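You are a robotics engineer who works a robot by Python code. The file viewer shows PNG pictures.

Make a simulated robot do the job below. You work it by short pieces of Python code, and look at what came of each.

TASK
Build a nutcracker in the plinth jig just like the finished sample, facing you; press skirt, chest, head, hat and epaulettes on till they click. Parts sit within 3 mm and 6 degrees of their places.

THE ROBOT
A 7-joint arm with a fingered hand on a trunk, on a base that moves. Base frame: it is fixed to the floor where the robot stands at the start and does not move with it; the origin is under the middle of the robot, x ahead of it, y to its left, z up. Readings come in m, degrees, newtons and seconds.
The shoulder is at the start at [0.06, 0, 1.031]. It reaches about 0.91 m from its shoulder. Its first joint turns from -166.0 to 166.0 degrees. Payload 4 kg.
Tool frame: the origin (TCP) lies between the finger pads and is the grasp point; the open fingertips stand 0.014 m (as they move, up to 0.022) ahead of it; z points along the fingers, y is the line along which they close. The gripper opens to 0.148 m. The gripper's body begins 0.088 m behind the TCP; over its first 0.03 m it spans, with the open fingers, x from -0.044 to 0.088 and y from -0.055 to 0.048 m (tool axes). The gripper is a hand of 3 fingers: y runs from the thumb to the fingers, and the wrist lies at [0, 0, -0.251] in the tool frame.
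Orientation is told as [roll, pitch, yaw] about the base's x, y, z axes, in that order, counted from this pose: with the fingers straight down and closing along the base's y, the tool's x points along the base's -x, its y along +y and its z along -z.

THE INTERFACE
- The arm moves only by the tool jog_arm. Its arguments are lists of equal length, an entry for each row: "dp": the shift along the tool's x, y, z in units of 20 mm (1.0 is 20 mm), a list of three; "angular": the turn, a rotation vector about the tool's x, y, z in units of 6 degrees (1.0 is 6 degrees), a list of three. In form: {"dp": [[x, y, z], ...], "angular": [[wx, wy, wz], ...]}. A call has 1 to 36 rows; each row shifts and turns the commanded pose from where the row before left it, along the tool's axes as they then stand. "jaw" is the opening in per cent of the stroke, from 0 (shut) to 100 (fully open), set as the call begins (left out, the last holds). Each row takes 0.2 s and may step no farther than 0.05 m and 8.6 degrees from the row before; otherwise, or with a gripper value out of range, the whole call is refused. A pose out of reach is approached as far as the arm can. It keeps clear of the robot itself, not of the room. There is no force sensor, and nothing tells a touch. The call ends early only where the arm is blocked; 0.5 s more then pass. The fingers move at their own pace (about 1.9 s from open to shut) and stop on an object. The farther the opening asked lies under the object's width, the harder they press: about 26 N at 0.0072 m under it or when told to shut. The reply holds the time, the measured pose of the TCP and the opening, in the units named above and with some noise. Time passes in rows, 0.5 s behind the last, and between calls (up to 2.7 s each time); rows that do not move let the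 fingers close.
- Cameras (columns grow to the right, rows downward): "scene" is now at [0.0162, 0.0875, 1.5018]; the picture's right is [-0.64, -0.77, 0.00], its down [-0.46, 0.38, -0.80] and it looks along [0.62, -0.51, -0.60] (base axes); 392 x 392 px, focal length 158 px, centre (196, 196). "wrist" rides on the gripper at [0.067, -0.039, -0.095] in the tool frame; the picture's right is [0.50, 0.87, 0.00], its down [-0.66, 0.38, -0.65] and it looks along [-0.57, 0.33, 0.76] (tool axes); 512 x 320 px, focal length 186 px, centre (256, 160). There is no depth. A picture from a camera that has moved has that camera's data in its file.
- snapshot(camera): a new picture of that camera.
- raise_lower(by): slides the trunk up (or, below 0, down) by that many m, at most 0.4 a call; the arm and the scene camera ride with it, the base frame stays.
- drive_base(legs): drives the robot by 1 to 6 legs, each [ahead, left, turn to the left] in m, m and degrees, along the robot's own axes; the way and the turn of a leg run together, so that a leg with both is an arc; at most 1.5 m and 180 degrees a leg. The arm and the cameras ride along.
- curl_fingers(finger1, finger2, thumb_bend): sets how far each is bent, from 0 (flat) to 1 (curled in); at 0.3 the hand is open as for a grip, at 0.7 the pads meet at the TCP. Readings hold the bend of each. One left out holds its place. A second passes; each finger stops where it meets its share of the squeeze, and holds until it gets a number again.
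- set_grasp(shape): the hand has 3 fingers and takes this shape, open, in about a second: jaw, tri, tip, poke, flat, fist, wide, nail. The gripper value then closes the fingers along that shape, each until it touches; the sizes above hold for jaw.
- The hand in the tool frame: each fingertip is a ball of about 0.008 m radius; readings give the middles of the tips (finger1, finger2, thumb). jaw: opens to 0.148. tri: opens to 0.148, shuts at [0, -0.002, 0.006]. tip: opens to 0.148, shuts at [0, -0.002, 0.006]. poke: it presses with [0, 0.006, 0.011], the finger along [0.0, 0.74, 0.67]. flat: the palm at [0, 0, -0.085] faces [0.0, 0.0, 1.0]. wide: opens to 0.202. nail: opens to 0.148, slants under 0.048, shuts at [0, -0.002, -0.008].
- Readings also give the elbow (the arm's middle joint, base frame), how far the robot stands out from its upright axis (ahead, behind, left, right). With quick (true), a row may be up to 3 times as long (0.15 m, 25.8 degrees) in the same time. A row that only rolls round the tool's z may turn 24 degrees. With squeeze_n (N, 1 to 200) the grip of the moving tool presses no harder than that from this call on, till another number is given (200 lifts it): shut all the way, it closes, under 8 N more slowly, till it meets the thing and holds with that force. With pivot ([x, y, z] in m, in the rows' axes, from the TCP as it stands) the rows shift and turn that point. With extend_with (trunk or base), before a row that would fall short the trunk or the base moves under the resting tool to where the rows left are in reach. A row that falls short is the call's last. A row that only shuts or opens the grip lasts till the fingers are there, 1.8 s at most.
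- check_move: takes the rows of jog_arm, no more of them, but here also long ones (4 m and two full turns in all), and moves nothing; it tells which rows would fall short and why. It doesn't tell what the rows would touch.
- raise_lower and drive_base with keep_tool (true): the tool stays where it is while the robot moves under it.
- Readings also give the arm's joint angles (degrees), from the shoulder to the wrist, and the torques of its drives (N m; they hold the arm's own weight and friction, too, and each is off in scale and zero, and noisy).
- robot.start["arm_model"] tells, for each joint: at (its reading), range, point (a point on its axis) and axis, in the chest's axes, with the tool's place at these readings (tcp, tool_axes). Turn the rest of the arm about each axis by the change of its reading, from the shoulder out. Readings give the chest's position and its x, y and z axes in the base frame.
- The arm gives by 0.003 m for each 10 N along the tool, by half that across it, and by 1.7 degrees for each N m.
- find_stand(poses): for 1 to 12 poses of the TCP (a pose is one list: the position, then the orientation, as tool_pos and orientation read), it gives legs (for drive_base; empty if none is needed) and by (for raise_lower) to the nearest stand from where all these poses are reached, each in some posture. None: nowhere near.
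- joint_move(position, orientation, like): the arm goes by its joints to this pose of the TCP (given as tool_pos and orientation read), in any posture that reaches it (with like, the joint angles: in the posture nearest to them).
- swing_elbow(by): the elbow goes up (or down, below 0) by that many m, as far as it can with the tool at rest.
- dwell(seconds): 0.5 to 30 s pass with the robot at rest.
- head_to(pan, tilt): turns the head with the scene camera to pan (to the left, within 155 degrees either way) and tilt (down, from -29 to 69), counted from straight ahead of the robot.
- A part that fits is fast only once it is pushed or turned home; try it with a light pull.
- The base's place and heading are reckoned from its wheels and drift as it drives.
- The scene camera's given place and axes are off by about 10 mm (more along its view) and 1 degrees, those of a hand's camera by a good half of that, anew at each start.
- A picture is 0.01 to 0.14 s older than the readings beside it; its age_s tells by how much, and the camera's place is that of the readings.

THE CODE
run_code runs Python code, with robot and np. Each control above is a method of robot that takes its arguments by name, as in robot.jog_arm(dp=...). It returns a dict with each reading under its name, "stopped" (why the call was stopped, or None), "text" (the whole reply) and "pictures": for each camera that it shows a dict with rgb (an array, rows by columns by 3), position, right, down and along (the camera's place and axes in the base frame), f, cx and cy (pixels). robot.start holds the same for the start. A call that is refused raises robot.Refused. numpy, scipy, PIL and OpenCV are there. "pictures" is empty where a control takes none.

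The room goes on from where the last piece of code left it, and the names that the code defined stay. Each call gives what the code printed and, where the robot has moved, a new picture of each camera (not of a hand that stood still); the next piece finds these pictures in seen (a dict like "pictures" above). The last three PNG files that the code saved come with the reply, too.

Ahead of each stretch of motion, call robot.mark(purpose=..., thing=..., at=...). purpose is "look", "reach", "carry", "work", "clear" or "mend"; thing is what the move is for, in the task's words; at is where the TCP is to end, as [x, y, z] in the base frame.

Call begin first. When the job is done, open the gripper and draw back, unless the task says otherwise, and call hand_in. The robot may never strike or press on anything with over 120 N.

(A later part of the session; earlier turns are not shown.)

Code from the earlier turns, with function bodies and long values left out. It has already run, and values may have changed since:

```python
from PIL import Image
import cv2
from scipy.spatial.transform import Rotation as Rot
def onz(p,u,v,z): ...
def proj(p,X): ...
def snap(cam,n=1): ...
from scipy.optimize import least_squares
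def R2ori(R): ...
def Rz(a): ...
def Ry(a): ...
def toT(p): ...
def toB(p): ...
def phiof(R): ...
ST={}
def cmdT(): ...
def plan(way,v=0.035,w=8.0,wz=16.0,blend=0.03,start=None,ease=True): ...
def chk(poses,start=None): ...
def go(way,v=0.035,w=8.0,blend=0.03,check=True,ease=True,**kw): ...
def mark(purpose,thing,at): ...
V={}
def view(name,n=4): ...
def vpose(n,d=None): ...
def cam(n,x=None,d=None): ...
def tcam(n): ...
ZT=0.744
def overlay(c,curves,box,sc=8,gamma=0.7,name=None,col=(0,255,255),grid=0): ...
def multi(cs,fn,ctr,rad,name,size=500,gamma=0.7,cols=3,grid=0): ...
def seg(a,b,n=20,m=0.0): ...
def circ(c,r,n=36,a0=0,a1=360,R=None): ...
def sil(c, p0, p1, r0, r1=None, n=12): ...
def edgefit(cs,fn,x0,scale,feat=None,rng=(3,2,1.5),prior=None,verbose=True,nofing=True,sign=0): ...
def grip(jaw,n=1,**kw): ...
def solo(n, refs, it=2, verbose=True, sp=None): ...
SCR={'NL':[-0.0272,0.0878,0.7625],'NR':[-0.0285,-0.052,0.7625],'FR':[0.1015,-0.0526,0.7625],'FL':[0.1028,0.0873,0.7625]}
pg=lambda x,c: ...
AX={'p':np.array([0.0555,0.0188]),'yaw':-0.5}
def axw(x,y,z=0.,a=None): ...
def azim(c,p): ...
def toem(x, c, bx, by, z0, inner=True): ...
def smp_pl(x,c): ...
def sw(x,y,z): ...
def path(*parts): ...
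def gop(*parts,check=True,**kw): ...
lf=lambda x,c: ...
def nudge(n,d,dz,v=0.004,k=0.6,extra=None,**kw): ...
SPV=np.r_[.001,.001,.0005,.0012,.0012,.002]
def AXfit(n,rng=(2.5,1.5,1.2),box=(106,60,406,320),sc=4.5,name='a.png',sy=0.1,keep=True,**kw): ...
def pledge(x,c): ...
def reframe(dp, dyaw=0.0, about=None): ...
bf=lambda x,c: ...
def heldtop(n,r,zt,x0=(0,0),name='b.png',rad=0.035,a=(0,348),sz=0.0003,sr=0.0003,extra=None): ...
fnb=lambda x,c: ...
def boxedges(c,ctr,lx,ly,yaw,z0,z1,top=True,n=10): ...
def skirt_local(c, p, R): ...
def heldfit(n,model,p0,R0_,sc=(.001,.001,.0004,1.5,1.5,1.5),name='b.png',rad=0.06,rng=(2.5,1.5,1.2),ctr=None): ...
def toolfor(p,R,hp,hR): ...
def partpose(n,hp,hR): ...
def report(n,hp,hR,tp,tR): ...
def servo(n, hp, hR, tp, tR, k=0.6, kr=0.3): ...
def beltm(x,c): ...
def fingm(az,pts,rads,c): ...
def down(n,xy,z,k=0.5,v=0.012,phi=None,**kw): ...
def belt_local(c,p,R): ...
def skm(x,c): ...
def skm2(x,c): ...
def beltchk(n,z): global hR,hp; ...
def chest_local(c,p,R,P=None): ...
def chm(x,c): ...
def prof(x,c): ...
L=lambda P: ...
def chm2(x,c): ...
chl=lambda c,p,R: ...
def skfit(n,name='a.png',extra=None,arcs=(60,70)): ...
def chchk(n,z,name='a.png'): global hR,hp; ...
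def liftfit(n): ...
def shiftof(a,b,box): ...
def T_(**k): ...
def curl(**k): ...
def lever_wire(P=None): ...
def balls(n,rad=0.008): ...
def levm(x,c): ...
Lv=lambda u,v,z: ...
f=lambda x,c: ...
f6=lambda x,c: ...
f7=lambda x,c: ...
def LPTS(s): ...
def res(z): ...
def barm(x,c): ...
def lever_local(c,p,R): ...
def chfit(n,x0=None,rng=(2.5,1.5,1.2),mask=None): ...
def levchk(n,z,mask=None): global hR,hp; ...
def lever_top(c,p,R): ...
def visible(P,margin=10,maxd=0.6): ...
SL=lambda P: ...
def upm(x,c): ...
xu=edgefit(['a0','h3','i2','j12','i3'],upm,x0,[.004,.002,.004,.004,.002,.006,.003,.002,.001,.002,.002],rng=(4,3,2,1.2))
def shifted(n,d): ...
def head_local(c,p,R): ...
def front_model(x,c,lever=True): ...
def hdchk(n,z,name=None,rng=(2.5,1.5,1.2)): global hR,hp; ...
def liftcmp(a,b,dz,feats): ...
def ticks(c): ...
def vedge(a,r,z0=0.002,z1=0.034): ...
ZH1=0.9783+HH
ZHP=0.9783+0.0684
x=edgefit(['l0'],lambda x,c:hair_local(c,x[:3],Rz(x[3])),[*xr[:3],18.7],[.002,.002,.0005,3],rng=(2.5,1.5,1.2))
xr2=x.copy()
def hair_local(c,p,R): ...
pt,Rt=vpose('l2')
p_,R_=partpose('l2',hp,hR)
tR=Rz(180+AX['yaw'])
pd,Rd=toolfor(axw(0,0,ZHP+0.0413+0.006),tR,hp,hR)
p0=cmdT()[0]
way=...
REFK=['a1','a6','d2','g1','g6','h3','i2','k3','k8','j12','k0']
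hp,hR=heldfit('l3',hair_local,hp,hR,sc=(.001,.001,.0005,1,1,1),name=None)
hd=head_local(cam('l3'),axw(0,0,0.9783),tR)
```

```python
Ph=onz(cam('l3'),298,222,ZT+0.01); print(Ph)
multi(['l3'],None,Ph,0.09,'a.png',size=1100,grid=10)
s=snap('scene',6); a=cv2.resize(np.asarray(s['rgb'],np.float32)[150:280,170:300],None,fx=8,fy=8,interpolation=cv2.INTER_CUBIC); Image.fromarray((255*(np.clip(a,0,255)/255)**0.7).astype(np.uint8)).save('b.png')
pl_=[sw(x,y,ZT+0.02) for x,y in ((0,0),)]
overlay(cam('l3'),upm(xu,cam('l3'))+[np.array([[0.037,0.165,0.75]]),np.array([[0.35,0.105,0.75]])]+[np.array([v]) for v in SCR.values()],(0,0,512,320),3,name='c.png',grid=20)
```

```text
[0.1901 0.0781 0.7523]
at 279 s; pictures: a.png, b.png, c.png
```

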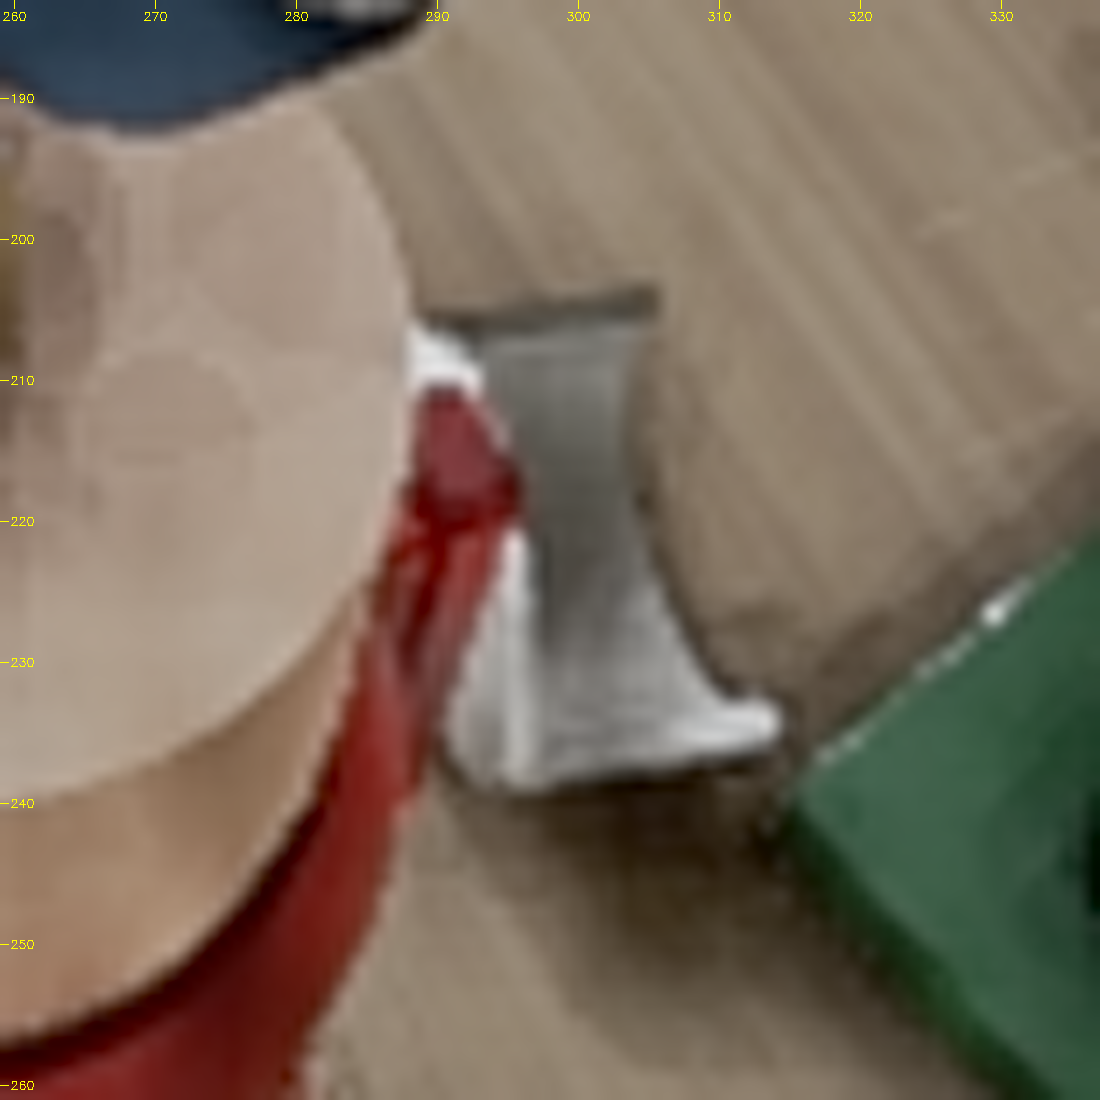

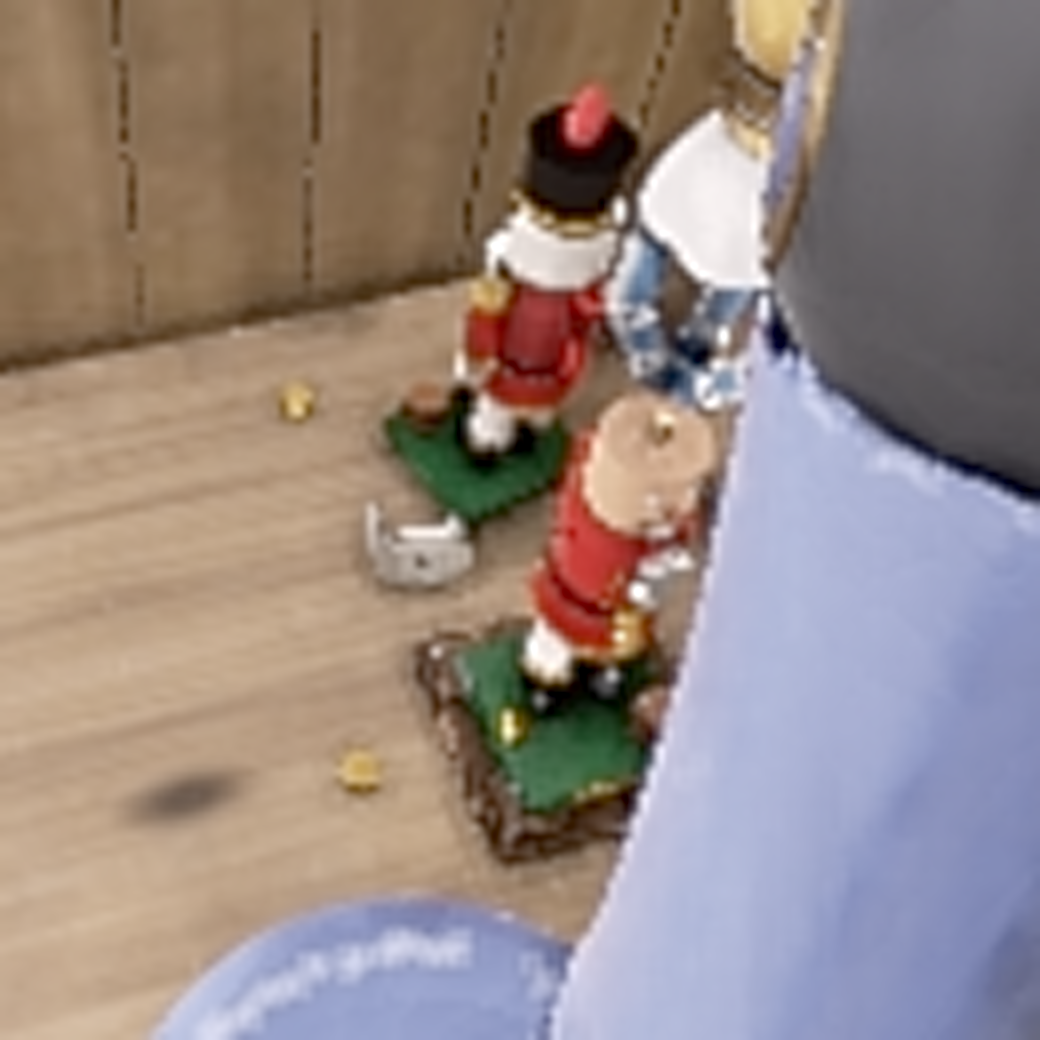

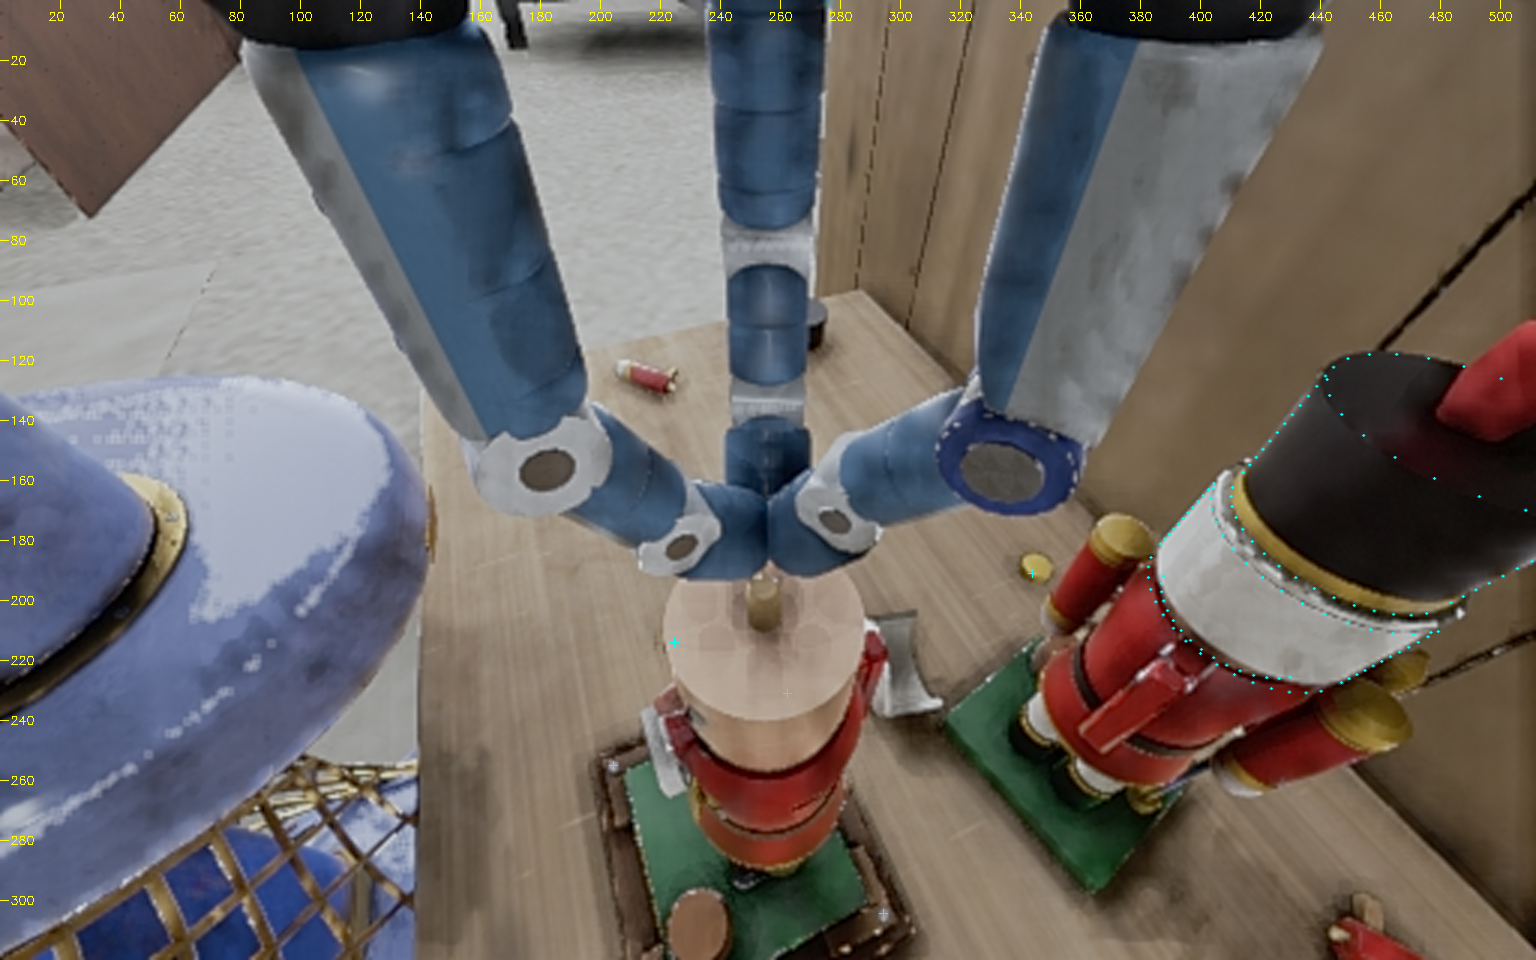

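```python
def hoodR(al,rho): 
    z=np.array([np.cos(np.radians(al)),np.sin(np.radians(al)),0]); x=np.array([0,0,1.]); y=np.cross(z,x); return np.stack([x,y,z],1)@Rz(rho)
HA=74.3; RO=0.0354; RI=0.0299; HL=0.0413
def hpnt(an,r,z): return np.array([r*np.cos(np.radians(an)),r*np.sin(np.radians(an)),z])
def hood_wire(p,R):
    out=[circ([0,0,0],RO,36),circ([0,0,0],0.005,10),circ([0,0,-HL],RO,24,HA,360-HA),circ([0,0,-HL],RI,24,HA,360-HA)]
    for k in(1,-1):
        for r in(RO,RI): out.append(seg(hpnt(k*HA,r,-0.0042),hpnt(k*HA,r,-HL),10))
    return [q@R.T+p for q in out]
print(hoodR(165,0))
def res(x):
    R=hoodR(x[2],x[3]); p=np.r_[x[:2],ZT+RO]; c=cam('l3')
    return np.concatenate([proj(c,R@P+p)-uv for P,uv in ((hpnt(HA,RO,-HL),(305.5,203.3)),(hpnt(-HA,RO,-HL),(314.3,235.5)),(hpnt(-HA,RO,-0.002),(296,239)))])
o=least_squares(res,[0.16,0.08,165,0],x_scale=[.001,.001,1,1]); print(o.x,o.fun); xo=o.x
multi(['l3'],lambda c:hood_wire(np.r_[xo[:2],ZT+RO],hoodR(*xo[2:])),Ph,0.08,'a.png',size=900,grid=10)
```

```text
[[ 0.      0.2588 -0.9659]
 [ 0.      0.9659  0.2588]
 [ 1.      0.      0.    ]]
[  0.1644   0.0754 167.3116 -19.1148] [-0.0137  0.1028 -0.2319  0.0523  0.242  -0.1198]
at 279 s; pictures: a.png
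```

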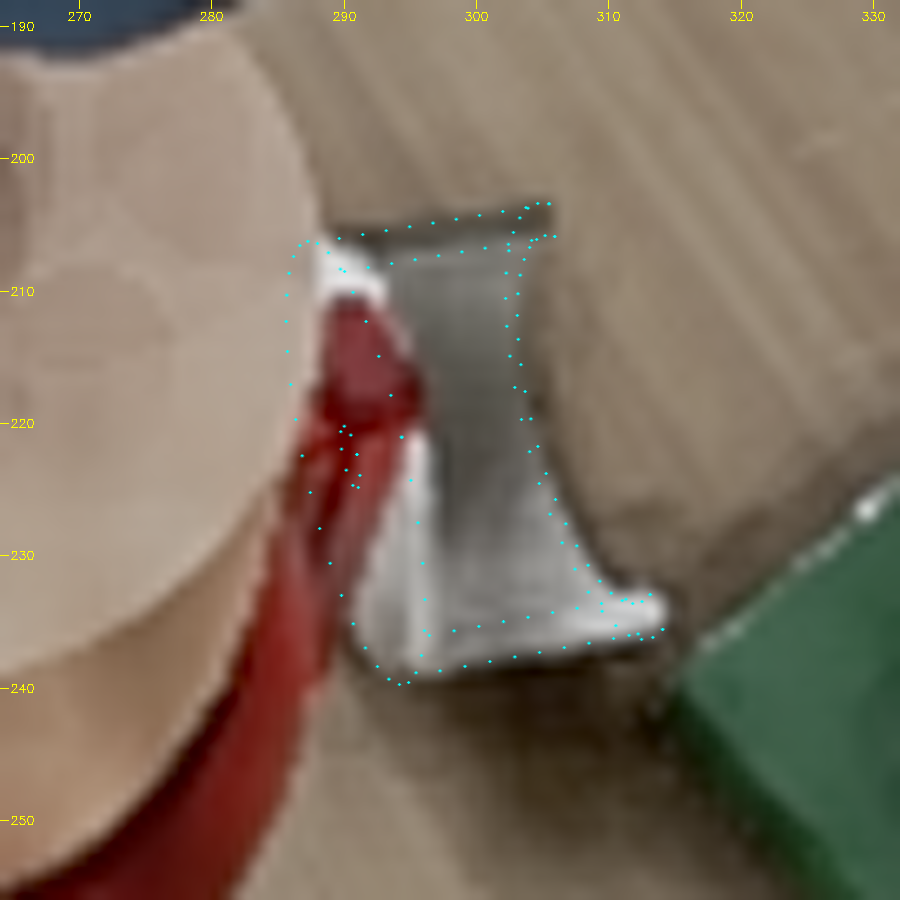

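```python
view('l4'); V['l4']['d']=V['l3']['d'].copy(); print('moved px',shiftof('l3','l4',(296,200,318,242)))
Rh=hoodR(*xo[2:]); ph=np.r_[xo[:2],ZT+RO]
def hoodgrip(ph,Rh,roll_off=7.0,tilt=4.0,depth=0.027,back=0.002):
    # tool: z into the opening, y toward the open end; pinch line through the wall
    G=np.stack([np.cross([0,0,-1.],[-1.,0,0]),[0,0,-1.],[-1.,0,0]],1)
    R=Rh@Rz(roll_off)@Ry(-tilt)@G
    c=ph+Rh@Rz(roll_off)@[-back,0,-depth]
    return c-R@[0,0.0248,0.006],R
pg,Rg=hoodgrip(ph,Rh); print(pg,Rg,phiof(Rg),R2ori(Rg))
mark('mend','hair',pg)
p0=cmdT()[0]
way=[(p0+[0.0,0.01,0.015],None),([0.10,0.11,1.07],10),([0.16,0.125,0.97],-55),(pg+[-0.003,0.025,0.085],Rg)]
print(chk(plan(way+[(pg+[0,0,0.05],Rg),(pg,Rg)])))
go(way,v=0.035,blend=0.02,jaw=68,squeeze_n=15)
view('l5'); solo('l5',['k0','k1','l0','b0','d0','g0','c2','j12'],sp=SPV*1.5)
overlay(cam('l5'),hood_wire(ph,Rh),(0,0,512,320),3,name='a.png',grid=20)
```

```text
l4 mount [ 0.0659 -0.0403 -0.0957] [-37.02 -21.33  57.32] | vs cmd [ 0.0645 -0.0402 -0.094 ] [-37.23 -21.57  57.18]
moved px [0.0114 0.0062]
[0.1661 0.0746 0.7799] [[ 0.2148  0.97    0.114 ]
 [ 0.9539 -0.2334  0.1889]
 [ 0.2099  0.0682 -0.9753]] -72.68836332228672 [   4.       12.1148 -102.6884]
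every row is in reach
t 283.7 T [0.1652 0.1026 0.8667] rpy [   4.2   12.  -102.6] phi -72.6 err mm [2.1 3.1 1.8] deg [-0.15 -0.17  0.08] w 0.0994 stop None
  q [-7.1, 40.0, -34.7, 113.8, 54.6, 43.3, -52.4] tau [0.06, -18.3, -1.67, -3.9, 0.22, 0.15, -0.05] bend [0.43, 0.43, 0.43]
l5 mount [ 0.0688 -0.0399 -0.0949] [-37.   -21.33  57.36] | vs cmd [ 0.0726 -0.0389 -0.0956] [-37.23 -21.29  57.26]
l5 matches [('k0', 57), ('k1', 57), ('l0', 42), ('b0', 40), ('d0', 28), ('g0', 37), ('c2', 32), ('j12', 43)] d [-1.17  0.04  0.77] [ 0.03  0.   -0.1 ] rms 0.34 pose [0.1637 0.1036 0.8675]
at 284 s; pictures: scene, wrist, a.png
```

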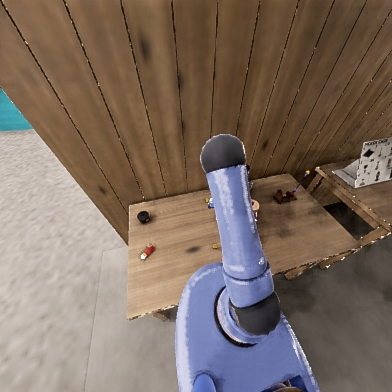

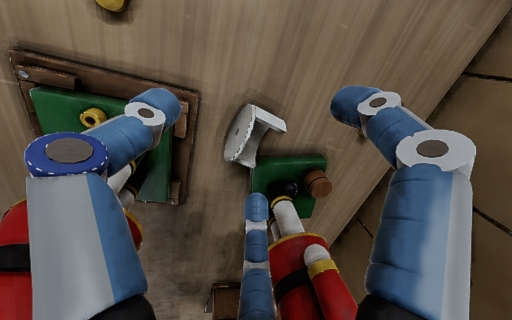

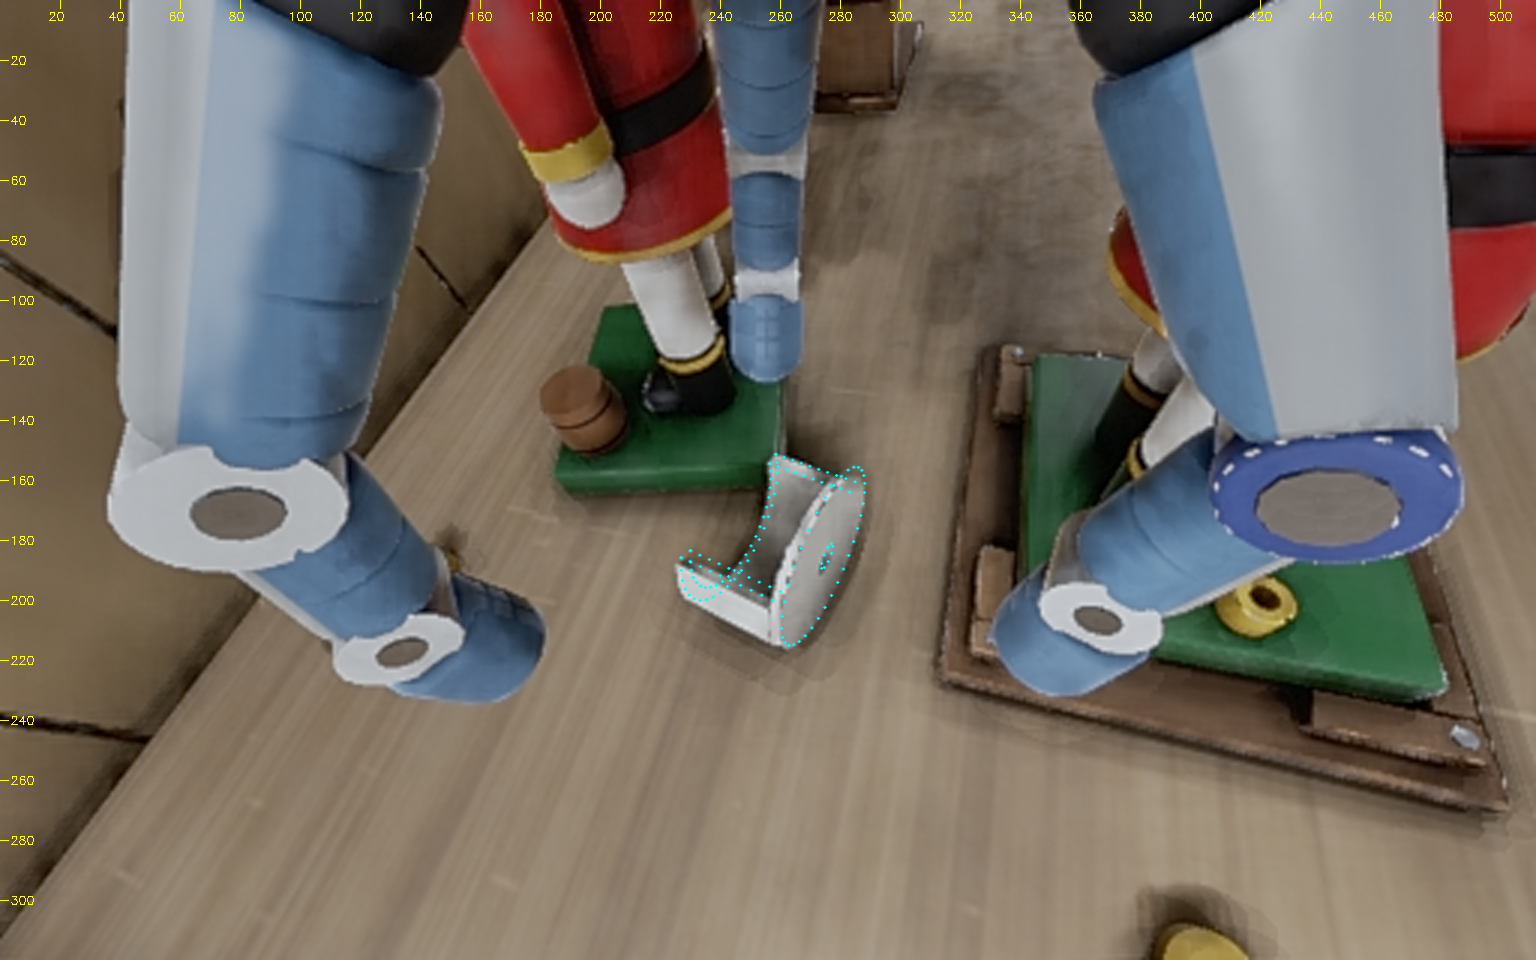

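```python
multi(['l5'],None,ph+[0.018,0,0],0.05,'b.png',size=1000,grid=5,gamma=0.8)
```

```text
at 284 s; pictures: b.png
```

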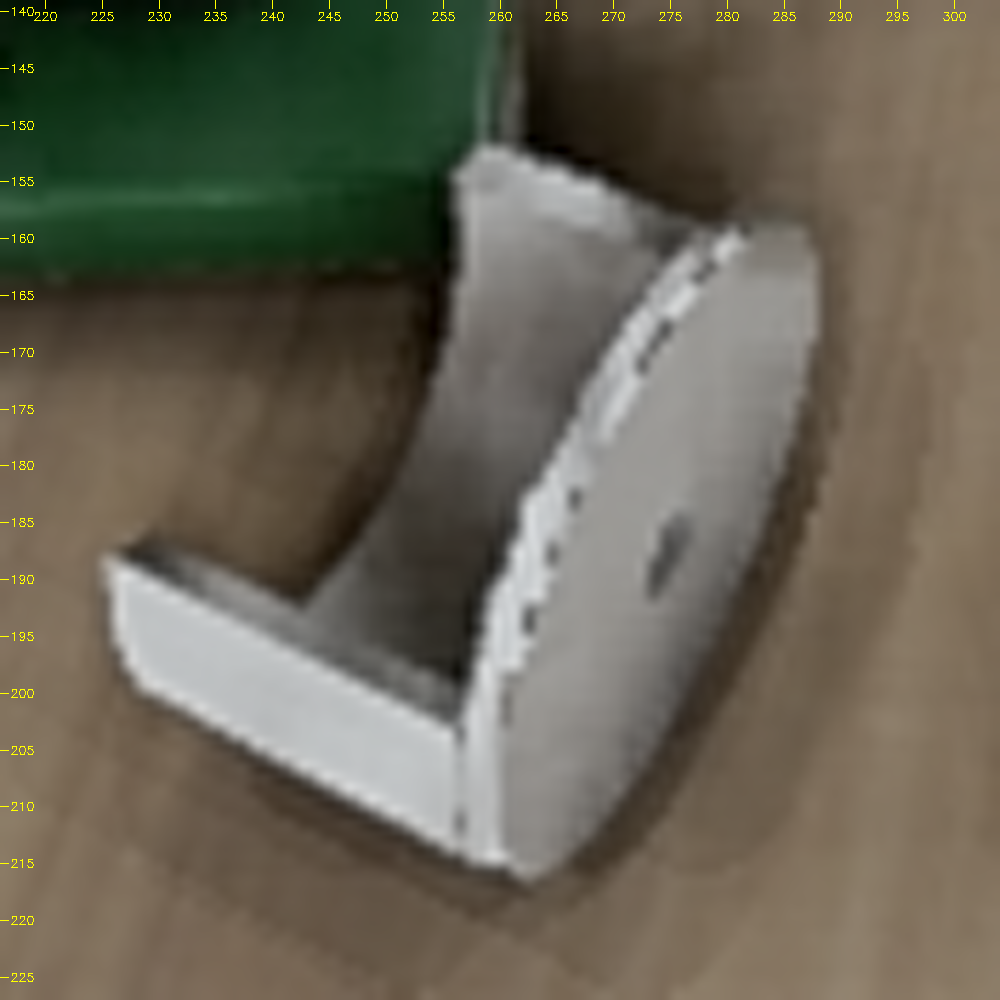

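```python
def res(x):
    R=hoodR(x[2],x[3])@Ry(x[5]); p=np.r_[x[:2],x[4]]; c=cam('l5'); c3=cam('l3')
    r=[proj(c,R@P+p)-uv for P,uv in ((hpnt(HA,RO,-HL),(225.3,188.2)),(hpnt(HA,RI,-HL),(229.3,186)),(hpnt(HA,RO,-0.0042),(256.3,203)),(hpnt(-HA,RO,-HL),(258.7,151.7)),(hpnt(-HA,RI,-HL),(256,154.5)),(np.zeros(3),(274.9,188)))]
    r+=[0.7*(proj(c3,R@P+p)-uv) for P,uv in ((hpnt(HA,RO,-HL),(305.5,203.3)),(hpnt(-HA,RO,-HL),(314.3,235.5)),(hpnt(-HA,RO,-0.002),(296,239)))]
    return np.r_[np.concatenate(r),(x[4]-ZT-RO)/0.001,x[5]/1.0]
o=least_squares(res,[*xo,ZT+RO,0],x_scale=[.001,.001,1,1,.001,1]); print(o.x,np.round(o.fun,1)); xo2=o.x
def hood_edges(c,p,R):
    cl={'position':R.T@(c['position']-p)}; a=azim(cl,[0,0])
    out=[seg(hpnt(HA,RO,-0.006),hpnt(HA,RO,-0.039),10),seg(hpnt(-HA,RO,-0.018),hpnt(-HA,RO,-0.039),6),circ([0,0,-HL],RI,12,200,280),circ([0,0,0],RO,16,110,280),circ([0,0,-0.0042],RO,14,-50,60)]
    out+=[q for q in sil(cl,[0,0,-0.006],[0,0,-0.038],RO,n=8) if q[0,1]>0]
    return [q@R.T+p for q in out]
f=lambda x,c:hood_edges(c,np.r_[x[:2],x[4]],hoodR(x[2],x[3])@Ry(x[5]))
xo3=edgefit(['l5'],f,xo2,[.001,.001,1,2,.0005,.5],rng=(2,1.5,1.2))
multi(['l5'],lambda c:f(xo3,c),ph+[0.018,0,0],0.05,'b.png',size=800,grid=5,gamma=0.8)
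```

```text
[  0.1649   0.0775 166.2125 -16.1793   0.7774  -0.0641] [ 0.7  0.  -0.1 -0.3 -0.4  0.1 -0.3 -0.1  0.3  0.4 -0.  -0.9 -0.2 -0.3 -0.4 -0.5 -0.2 -0.9 -0.3 -0.1]
fit [  0.1646   0.0777 166.6841 -16.271    0.7777  -1.0895] sd [0.0002 0.0002 0.249  0.3367 0.0004 0.2117] rms 0.58
at 284 s; pictures: b.png
```

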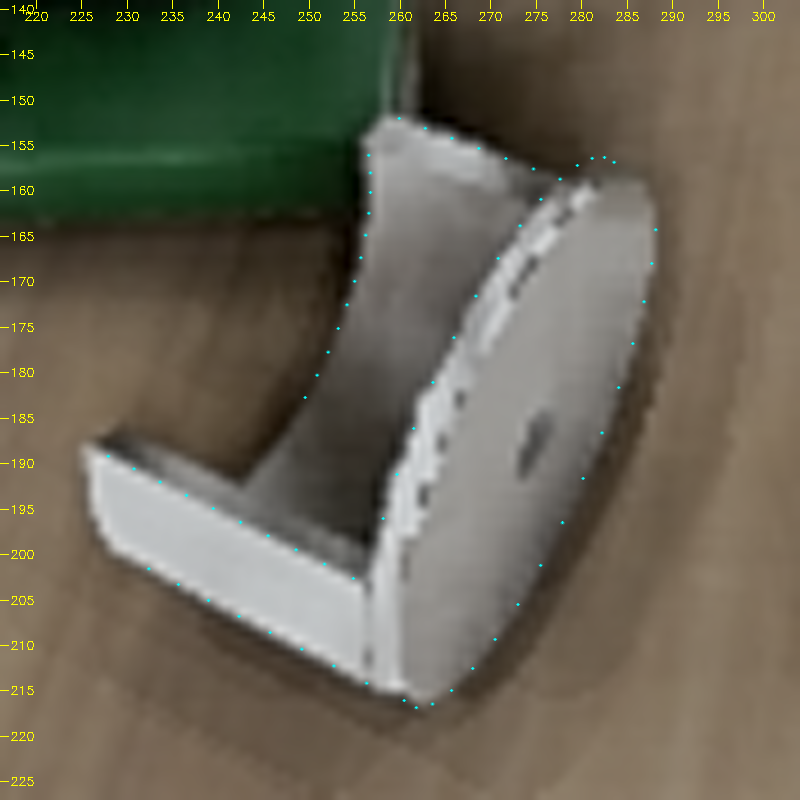

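```python
s=snap('scene',4)
for P in ([0.29,0.236,1.095],[0.29,0.236,1.029],[0.0815,0.2895,1.079]):
    B=toB(P); print(proj(s,B),(B-s['position'])@s['along'])
el=np.array(ST['r']['elbow']); print(toT(el),proj(s,el),(el-s['position'])@s['along'])
am=robot.start['arm_model']; print(am)
a=cv2.resize(np.asarray(robot.start['pictures']['scene']['rgb'],np.float32),None,fx=3,fy=3,interpolation=cv2.INTER_CUBIC); Image.fromarray(np.clip(a,0,255).astype(np.uint8)).save('a.png')
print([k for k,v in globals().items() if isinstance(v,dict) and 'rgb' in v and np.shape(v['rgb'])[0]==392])
```

```text
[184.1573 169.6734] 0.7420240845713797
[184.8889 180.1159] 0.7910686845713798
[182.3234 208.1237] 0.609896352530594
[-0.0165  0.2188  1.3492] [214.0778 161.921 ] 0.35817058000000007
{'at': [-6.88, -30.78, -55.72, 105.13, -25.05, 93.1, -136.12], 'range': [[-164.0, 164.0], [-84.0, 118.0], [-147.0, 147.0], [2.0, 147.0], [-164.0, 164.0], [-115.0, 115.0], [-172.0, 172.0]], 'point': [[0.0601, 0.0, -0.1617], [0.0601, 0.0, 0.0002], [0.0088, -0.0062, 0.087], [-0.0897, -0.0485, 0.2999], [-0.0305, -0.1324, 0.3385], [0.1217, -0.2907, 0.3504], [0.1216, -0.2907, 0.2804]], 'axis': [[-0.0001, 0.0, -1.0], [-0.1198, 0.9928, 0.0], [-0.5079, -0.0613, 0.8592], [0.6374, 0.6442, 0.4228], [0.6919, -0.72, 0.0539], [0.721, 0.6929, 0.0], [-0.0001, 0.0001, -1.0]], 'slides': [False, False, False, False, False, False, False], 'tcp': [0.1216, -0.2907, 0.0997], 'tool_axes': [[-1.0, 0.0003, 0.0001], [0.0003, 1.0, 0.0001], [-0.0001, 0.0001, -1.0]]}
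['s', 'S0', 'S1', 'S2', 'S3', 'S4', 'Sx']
at 284 s; pictures: a.png
```

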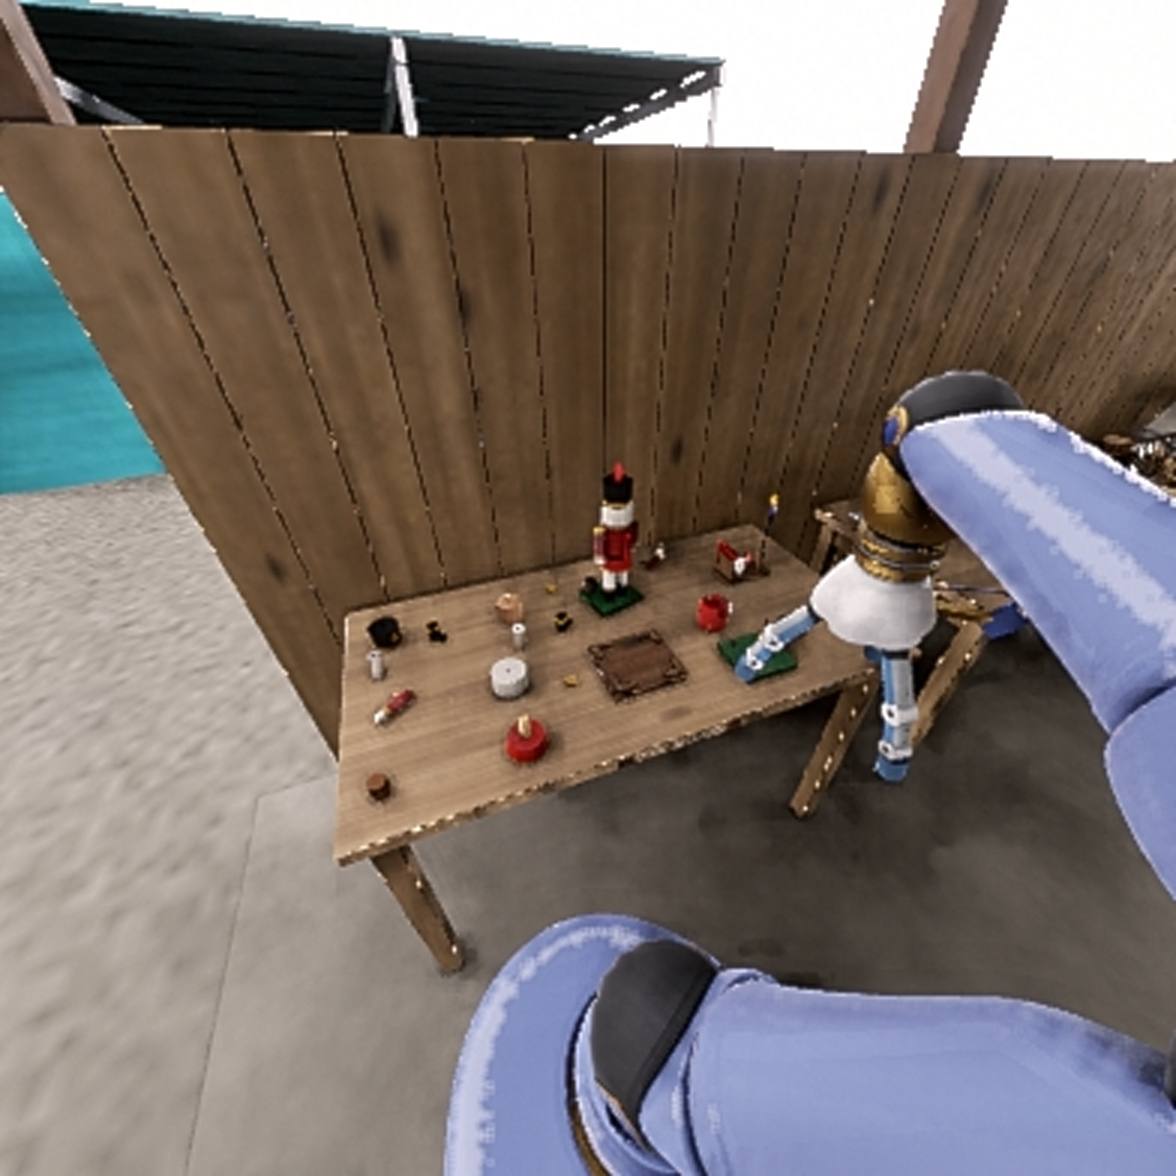

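```python
c=robot.start['pictures']['scene']; t0=np.array(robot.start['tool_pos'])
def ring3(P,r,c):
    d=P-c['position']; d/=np.linalg.norm(d); a=np.cross(d,[0,0,1.]); a/=np.linalg.norm(a); return circ(P,r,40,R=np.stack([a,np.cross(d,a),d],1))
cu=[circ(t0+[0,0,z],r,40) for z,r in ((0.095,0.05),(0.145,0.03),(0.19,0.035))]+[ring3(t0+[0,0,0.251],0.045,c)]
overlay(c,cu,(232,110,392,270),6,name='a.png',gamma=0.9)
```

```text
at 284 s; pictures: a.png
```

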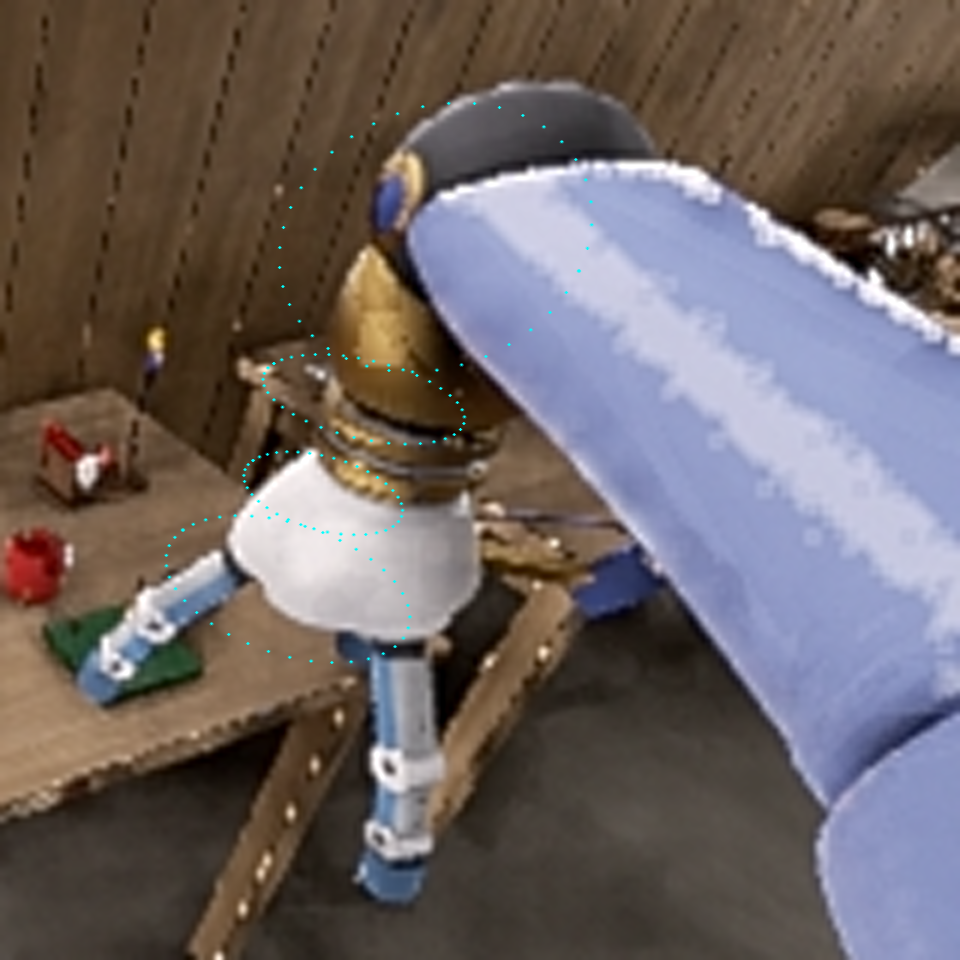

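```python
ph=np.array([0.1648,0.0776,ZT+RO]); Rh=hoodR(166.4,-16.2)
pg,Rg=hoodgrip(ph,Rh,roll_off=8.2,tilt=0,depth=0.0295,back=0.0025); print(pg,R2ori(Rg),'wrist',pg-0.251*Rg[:,2])
e=vpose('l5')[0]-cmdT()[0]; e[2]=0
go([(pg+[0,0.004,0.055]-0.5*e,Rg),(pg+[0,0,0.03]-0.5*e,Rg),(pg-0.5*e,Rg)],v=0.015,w=4,blend=0.005)
view('l6'); solo('l6',['l5','k0','k1','l0','b0','d0','g0','c2','j12'],sp=SPV*1.5)
xo3=edgefit(['l6'],f,[*ph[:2],166.4,-16.2,ph[2],0],[.001,.001,1,2,.0005,.5],rng=(2.5,1.5,1.2))
pt,Rt=vpose('l6'); ph=np.r_[xo3[:2],xo3[4]]; Rh=hoodR(xo3[2],xo3[3])@Ry(xo3[5])
for t in ([0.0434,0.025,0.006],[-0.0434,0.025,0.006],[0,-0.013,0.006]): q=Rh.T@(pt+Rt@t-ph); print(np.round(q*1e3,1),round(np.degrees(np.arctan2(q[1],q[0])),1))
overlay(cam('l6'),f(xo3,cam('l6')),(100,60,412,280),4,name='a.png',grid=20)
```

```text
[0.1693 0.076  0.7811] [   0.     8.  -103.6] wrist [0.161  0.0421 1.0297]
t 285.6 T [0.1696 0.0754 0.7811] rpy [   0.     8.3 -103.3] phi -73.3 err mm [ 0.6  1.4 -0. ] deg [ 0.29 -0.07  0.33] w 0.0994 stop None
  q [-2.1, 54.1, -30.2, 104.9, 55.7, 40.2, -52.2] tau [0.02, -22.66, -2.03, -3.21, 0.11, 0.14, -0.05] bend [0.43, 0.43, 0.43]
l6 mount [ 0.0696 -0.0375 -0.0953] [-37.16 -21.39  57.3 ] | vs cmd [ 0.0705 -0.0376 -0.0955] [-37.   -21.03  57.07]
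l6 matches [('l5', 39), ('k0', 22), ('k1', 17), ('l0', 23), ('b0', 16), ('d0', 3), ('g0', 17), ('c2', 10), ('j12', 4)] d [-0.35  0.31  0.79] [-0.08  0.03 -0.09] rms 0.35 pose [0.1702 0.0768 0.7823]
fit [  0.1646   0.0784 166.5967 -16.0519   0.7774  -1.0268] sd [0.0001 0.0001 0.1428 0.1857 0.0002 0.1229] rms 0.61
[ -7.7  43.2 -30.6] 100.1
[  4.3 -42.8 -30.9] -84.3
[-1.   0.2  7.3] 170.8
at 286 s; pictures: scene, wrist, a.png
```

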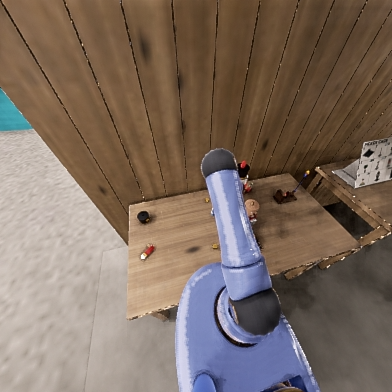

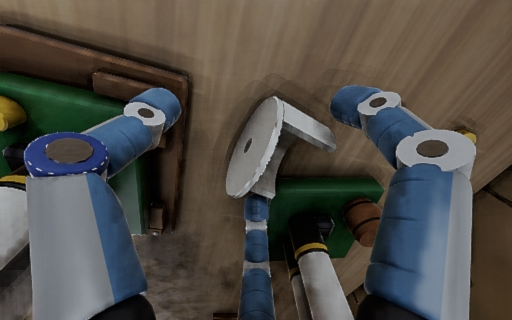

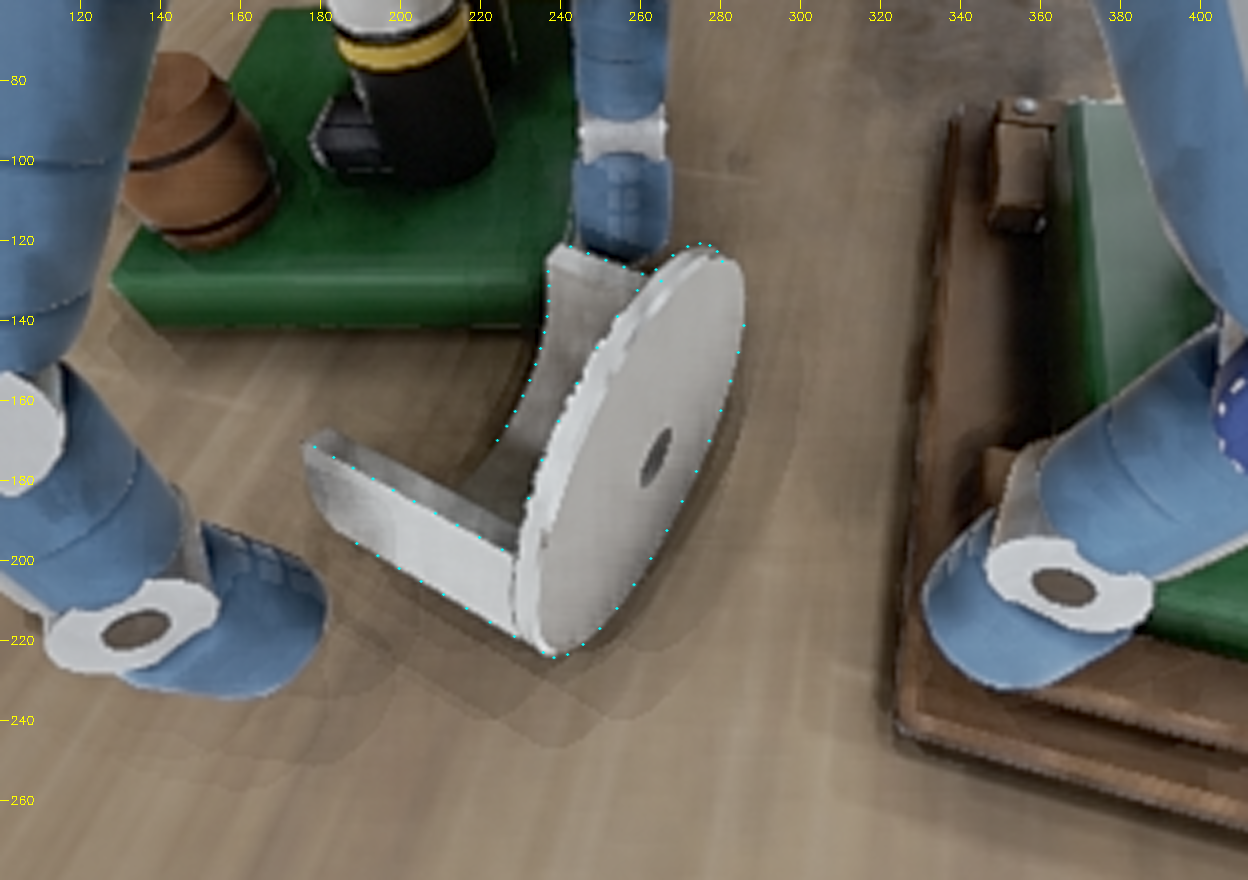

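```python
curl(thumb_bend=0.667)
curl(finger1=0.58,finger2=0.58)
view('l7'); solo('l7',['l5','l6','k0','k1','l0','b0','g0','c2'],sp=SPV*1.5)
xo4=edgefit(['l7'],f,xo3+[-0.001,0,0,0,0,0],[.0015,.001,1,3,.001,2],rng=(3,2.5,1.5,1.2))
pt,Rt=vpose('l7'); ph=np.r_[xo4[:2],xo4[4]]; Rh=hoodR(xo4[2],xo4[3])@Ry(xo4[5])
for t in ST['r']['fingertips']: q=Rh.T@(pt+Rt@t-ph); print(np.round(q*1e3,1),round(np.degrees(np.arctan2(q[1],q[0])),1))
overlay(cam('l7'),f(xo4,cam('l7')),(100,60,412,280),4,name='a.png',grid=20)
```

```text
t 286.9 T [0.1697 0.0755 0.7815] rpy [   0.1    8.3 -103.3] phi -73.3 err mm [0.8 1.5 0.4] deg [ 0.27 -0.17  0.32] w 0.0594 stop None
  q [-2.1, 54.0, -30.2, 105.0, 55.7, 40.2, -52.2] tau [-0.13, -21.97, -2.14, -3.42, 0.03, 0.25, -0.03] bend [0.43, 0.43, 0.62]
  tips [[0.0503, 0.0289, 0.0059], [-0.0499, 0.0287, 0.0057], [-0.0005, -0.0253, 0.0082]] R [58.  57.6 25.3]
t 287.9 T [0.1711 0.0759 0.7822] rpy [   0.1    8.3 -103.3] phi -73.3 err mm [2.1 1.9 1.1] deg [ 0.27 -0.17  0.32] w 0.0402 stop None
  q [-2.1, 54.0, -30.2, 105.0, 55.7, 40.1, -52.2] tau [-0.21, -22.04, -2.02, -2.9, 0.02, 0.27, -0.06] bend [0.49, 0.5, 0.65]
  tips [[0.0408, 0.0208, 0.0059], [-0.0399, 0.021, 0.0061], [0.0002, -0.0163, 0.0056]] R [45.8 45.1 16.3]
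l7 mount [ 0.0684 -0.0381 -0.0954] [-37.13 -21.44  57.18] | vs cmd [ 0.0702 -0.037  -0.0964] [-37.07 -21.04  56.97]
l7 matches [('l5', 34), ('l6', 54), ('k0', 23), ('k1', 13), ('l0', 20), ('b0', 23), ('g0', 12), ('c2', 10)] d [-1.16 -0.5   0.14] [-0.05 -0.07 -0.18] rms 0.35 pose [0.1704 0.0759 0.7827]
fit [  0.1628   0.0797 166.5518 -21.9941   0.7765  -0.993 ] sd [0.0001 0.0001 0.1598 0.2338 0.0003 0.1269] rms 0.61
[ -9.6  38.7 -28.9] 103.9
[  9.6 -39.7 -29.6] -76.4
[ 1.  -0.7  7.9] -34.8
at 288 s; pictures: scene, wrist, a.png
```

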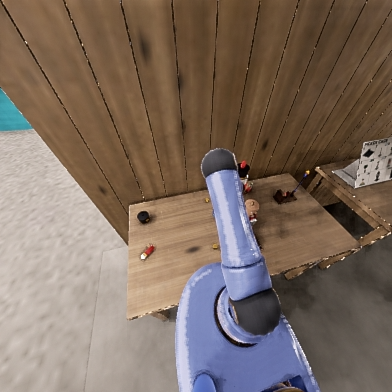

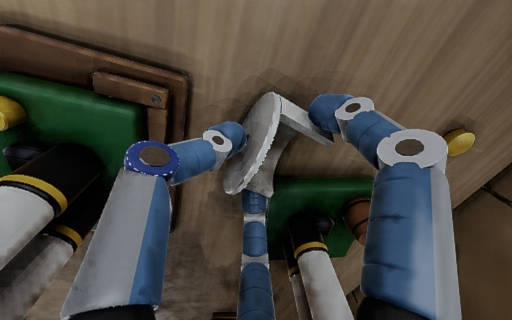

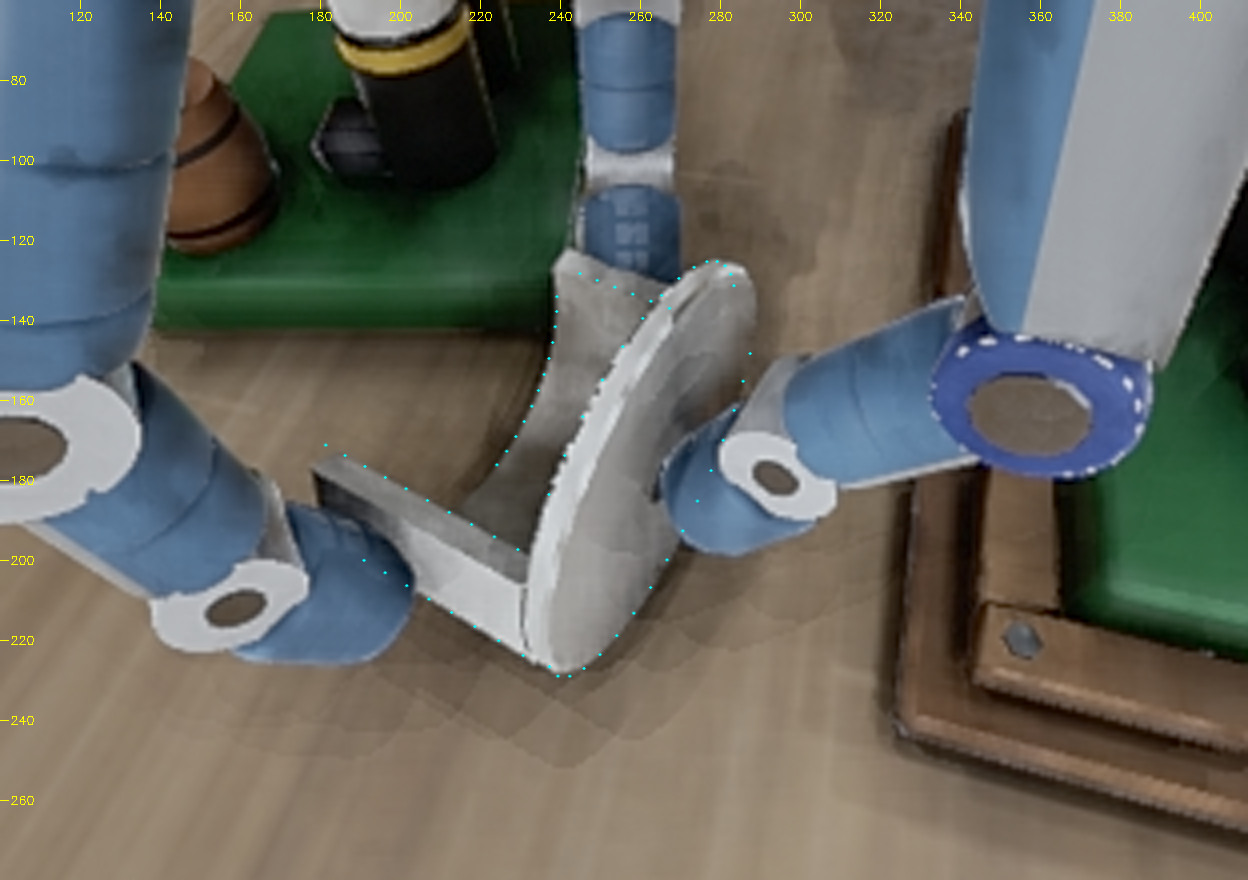

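```python
def hood_edges(c,p,R):
    cl={'position':R.T@(c['position']-p)}
    out=[seg(hpnt(HA,RO,-0.006),hpnt(HA,RO,-0.039),10),seg(hpnt(HA,RI,-0.006),hpnt(HA,RI,-0.039),10),seg(hpnt(-HA,RO,-0.020),hpnt(-HA,RO,-0.039),6),circ([0,0,-HL],RI,12,200,280),circ([0,0,0],RO,7,100,150),circ([0,0,0],RO,7,230,290),circ([0,0,-0.0042],RO,14,-50,60),circ([0,0,0],RO,14,-50,70),seg(hpnt(HA,RI+0.001,-HL),hpnt(HA,RO-0.001,-HL),3)]
    out+=[q for q in sil(cl,[0,0,-0.006],[0,0,-0.022],RO,n=6) if q[0,1]>0]
    return [q@R.T+p for q in out]
xo4=edgefit(['l7'],f,[0.1626,0.0785,166.5,-14.5,0.7777,0],[.0015,.001,1,3,.001,2],rng=(2.5,1.5,1.2))
pt,Rt=vpose('l7'); ph=np.r_[xo4[:2],xo4[4]]; Rh=hoodR(xo4[2],xo4[3])@Ry(xo4[5])
for t in ST['r']['fingertips']: q=Rh.T@(pt+Rt@t-ph); print(np.round(q*1e3,1),round(np.degrees(np.arctan2(q[1],q[0])),1))
overlay(cam('l7'),f(xo4,cam('l7')),(150,100,330,240),7,name='a.png',grid=20)
hp=Rt.T@(ph-pt); hR=Rt.T@Rh
```

```text
fit [  0.1628   0.0796 166.5241 -13.145    0.7766  -0.9742] sd [0.0001 0.0001 0.122  0.2402 0.0002 0.1166] rms 0.54
[ -3.6  39.7 -29. ] 95.1
[  3.3 -40.7 -29.4] -85.4
[ 0.8 -0.7  8. ] -43.3
at 288 s; pictures: a.png
```

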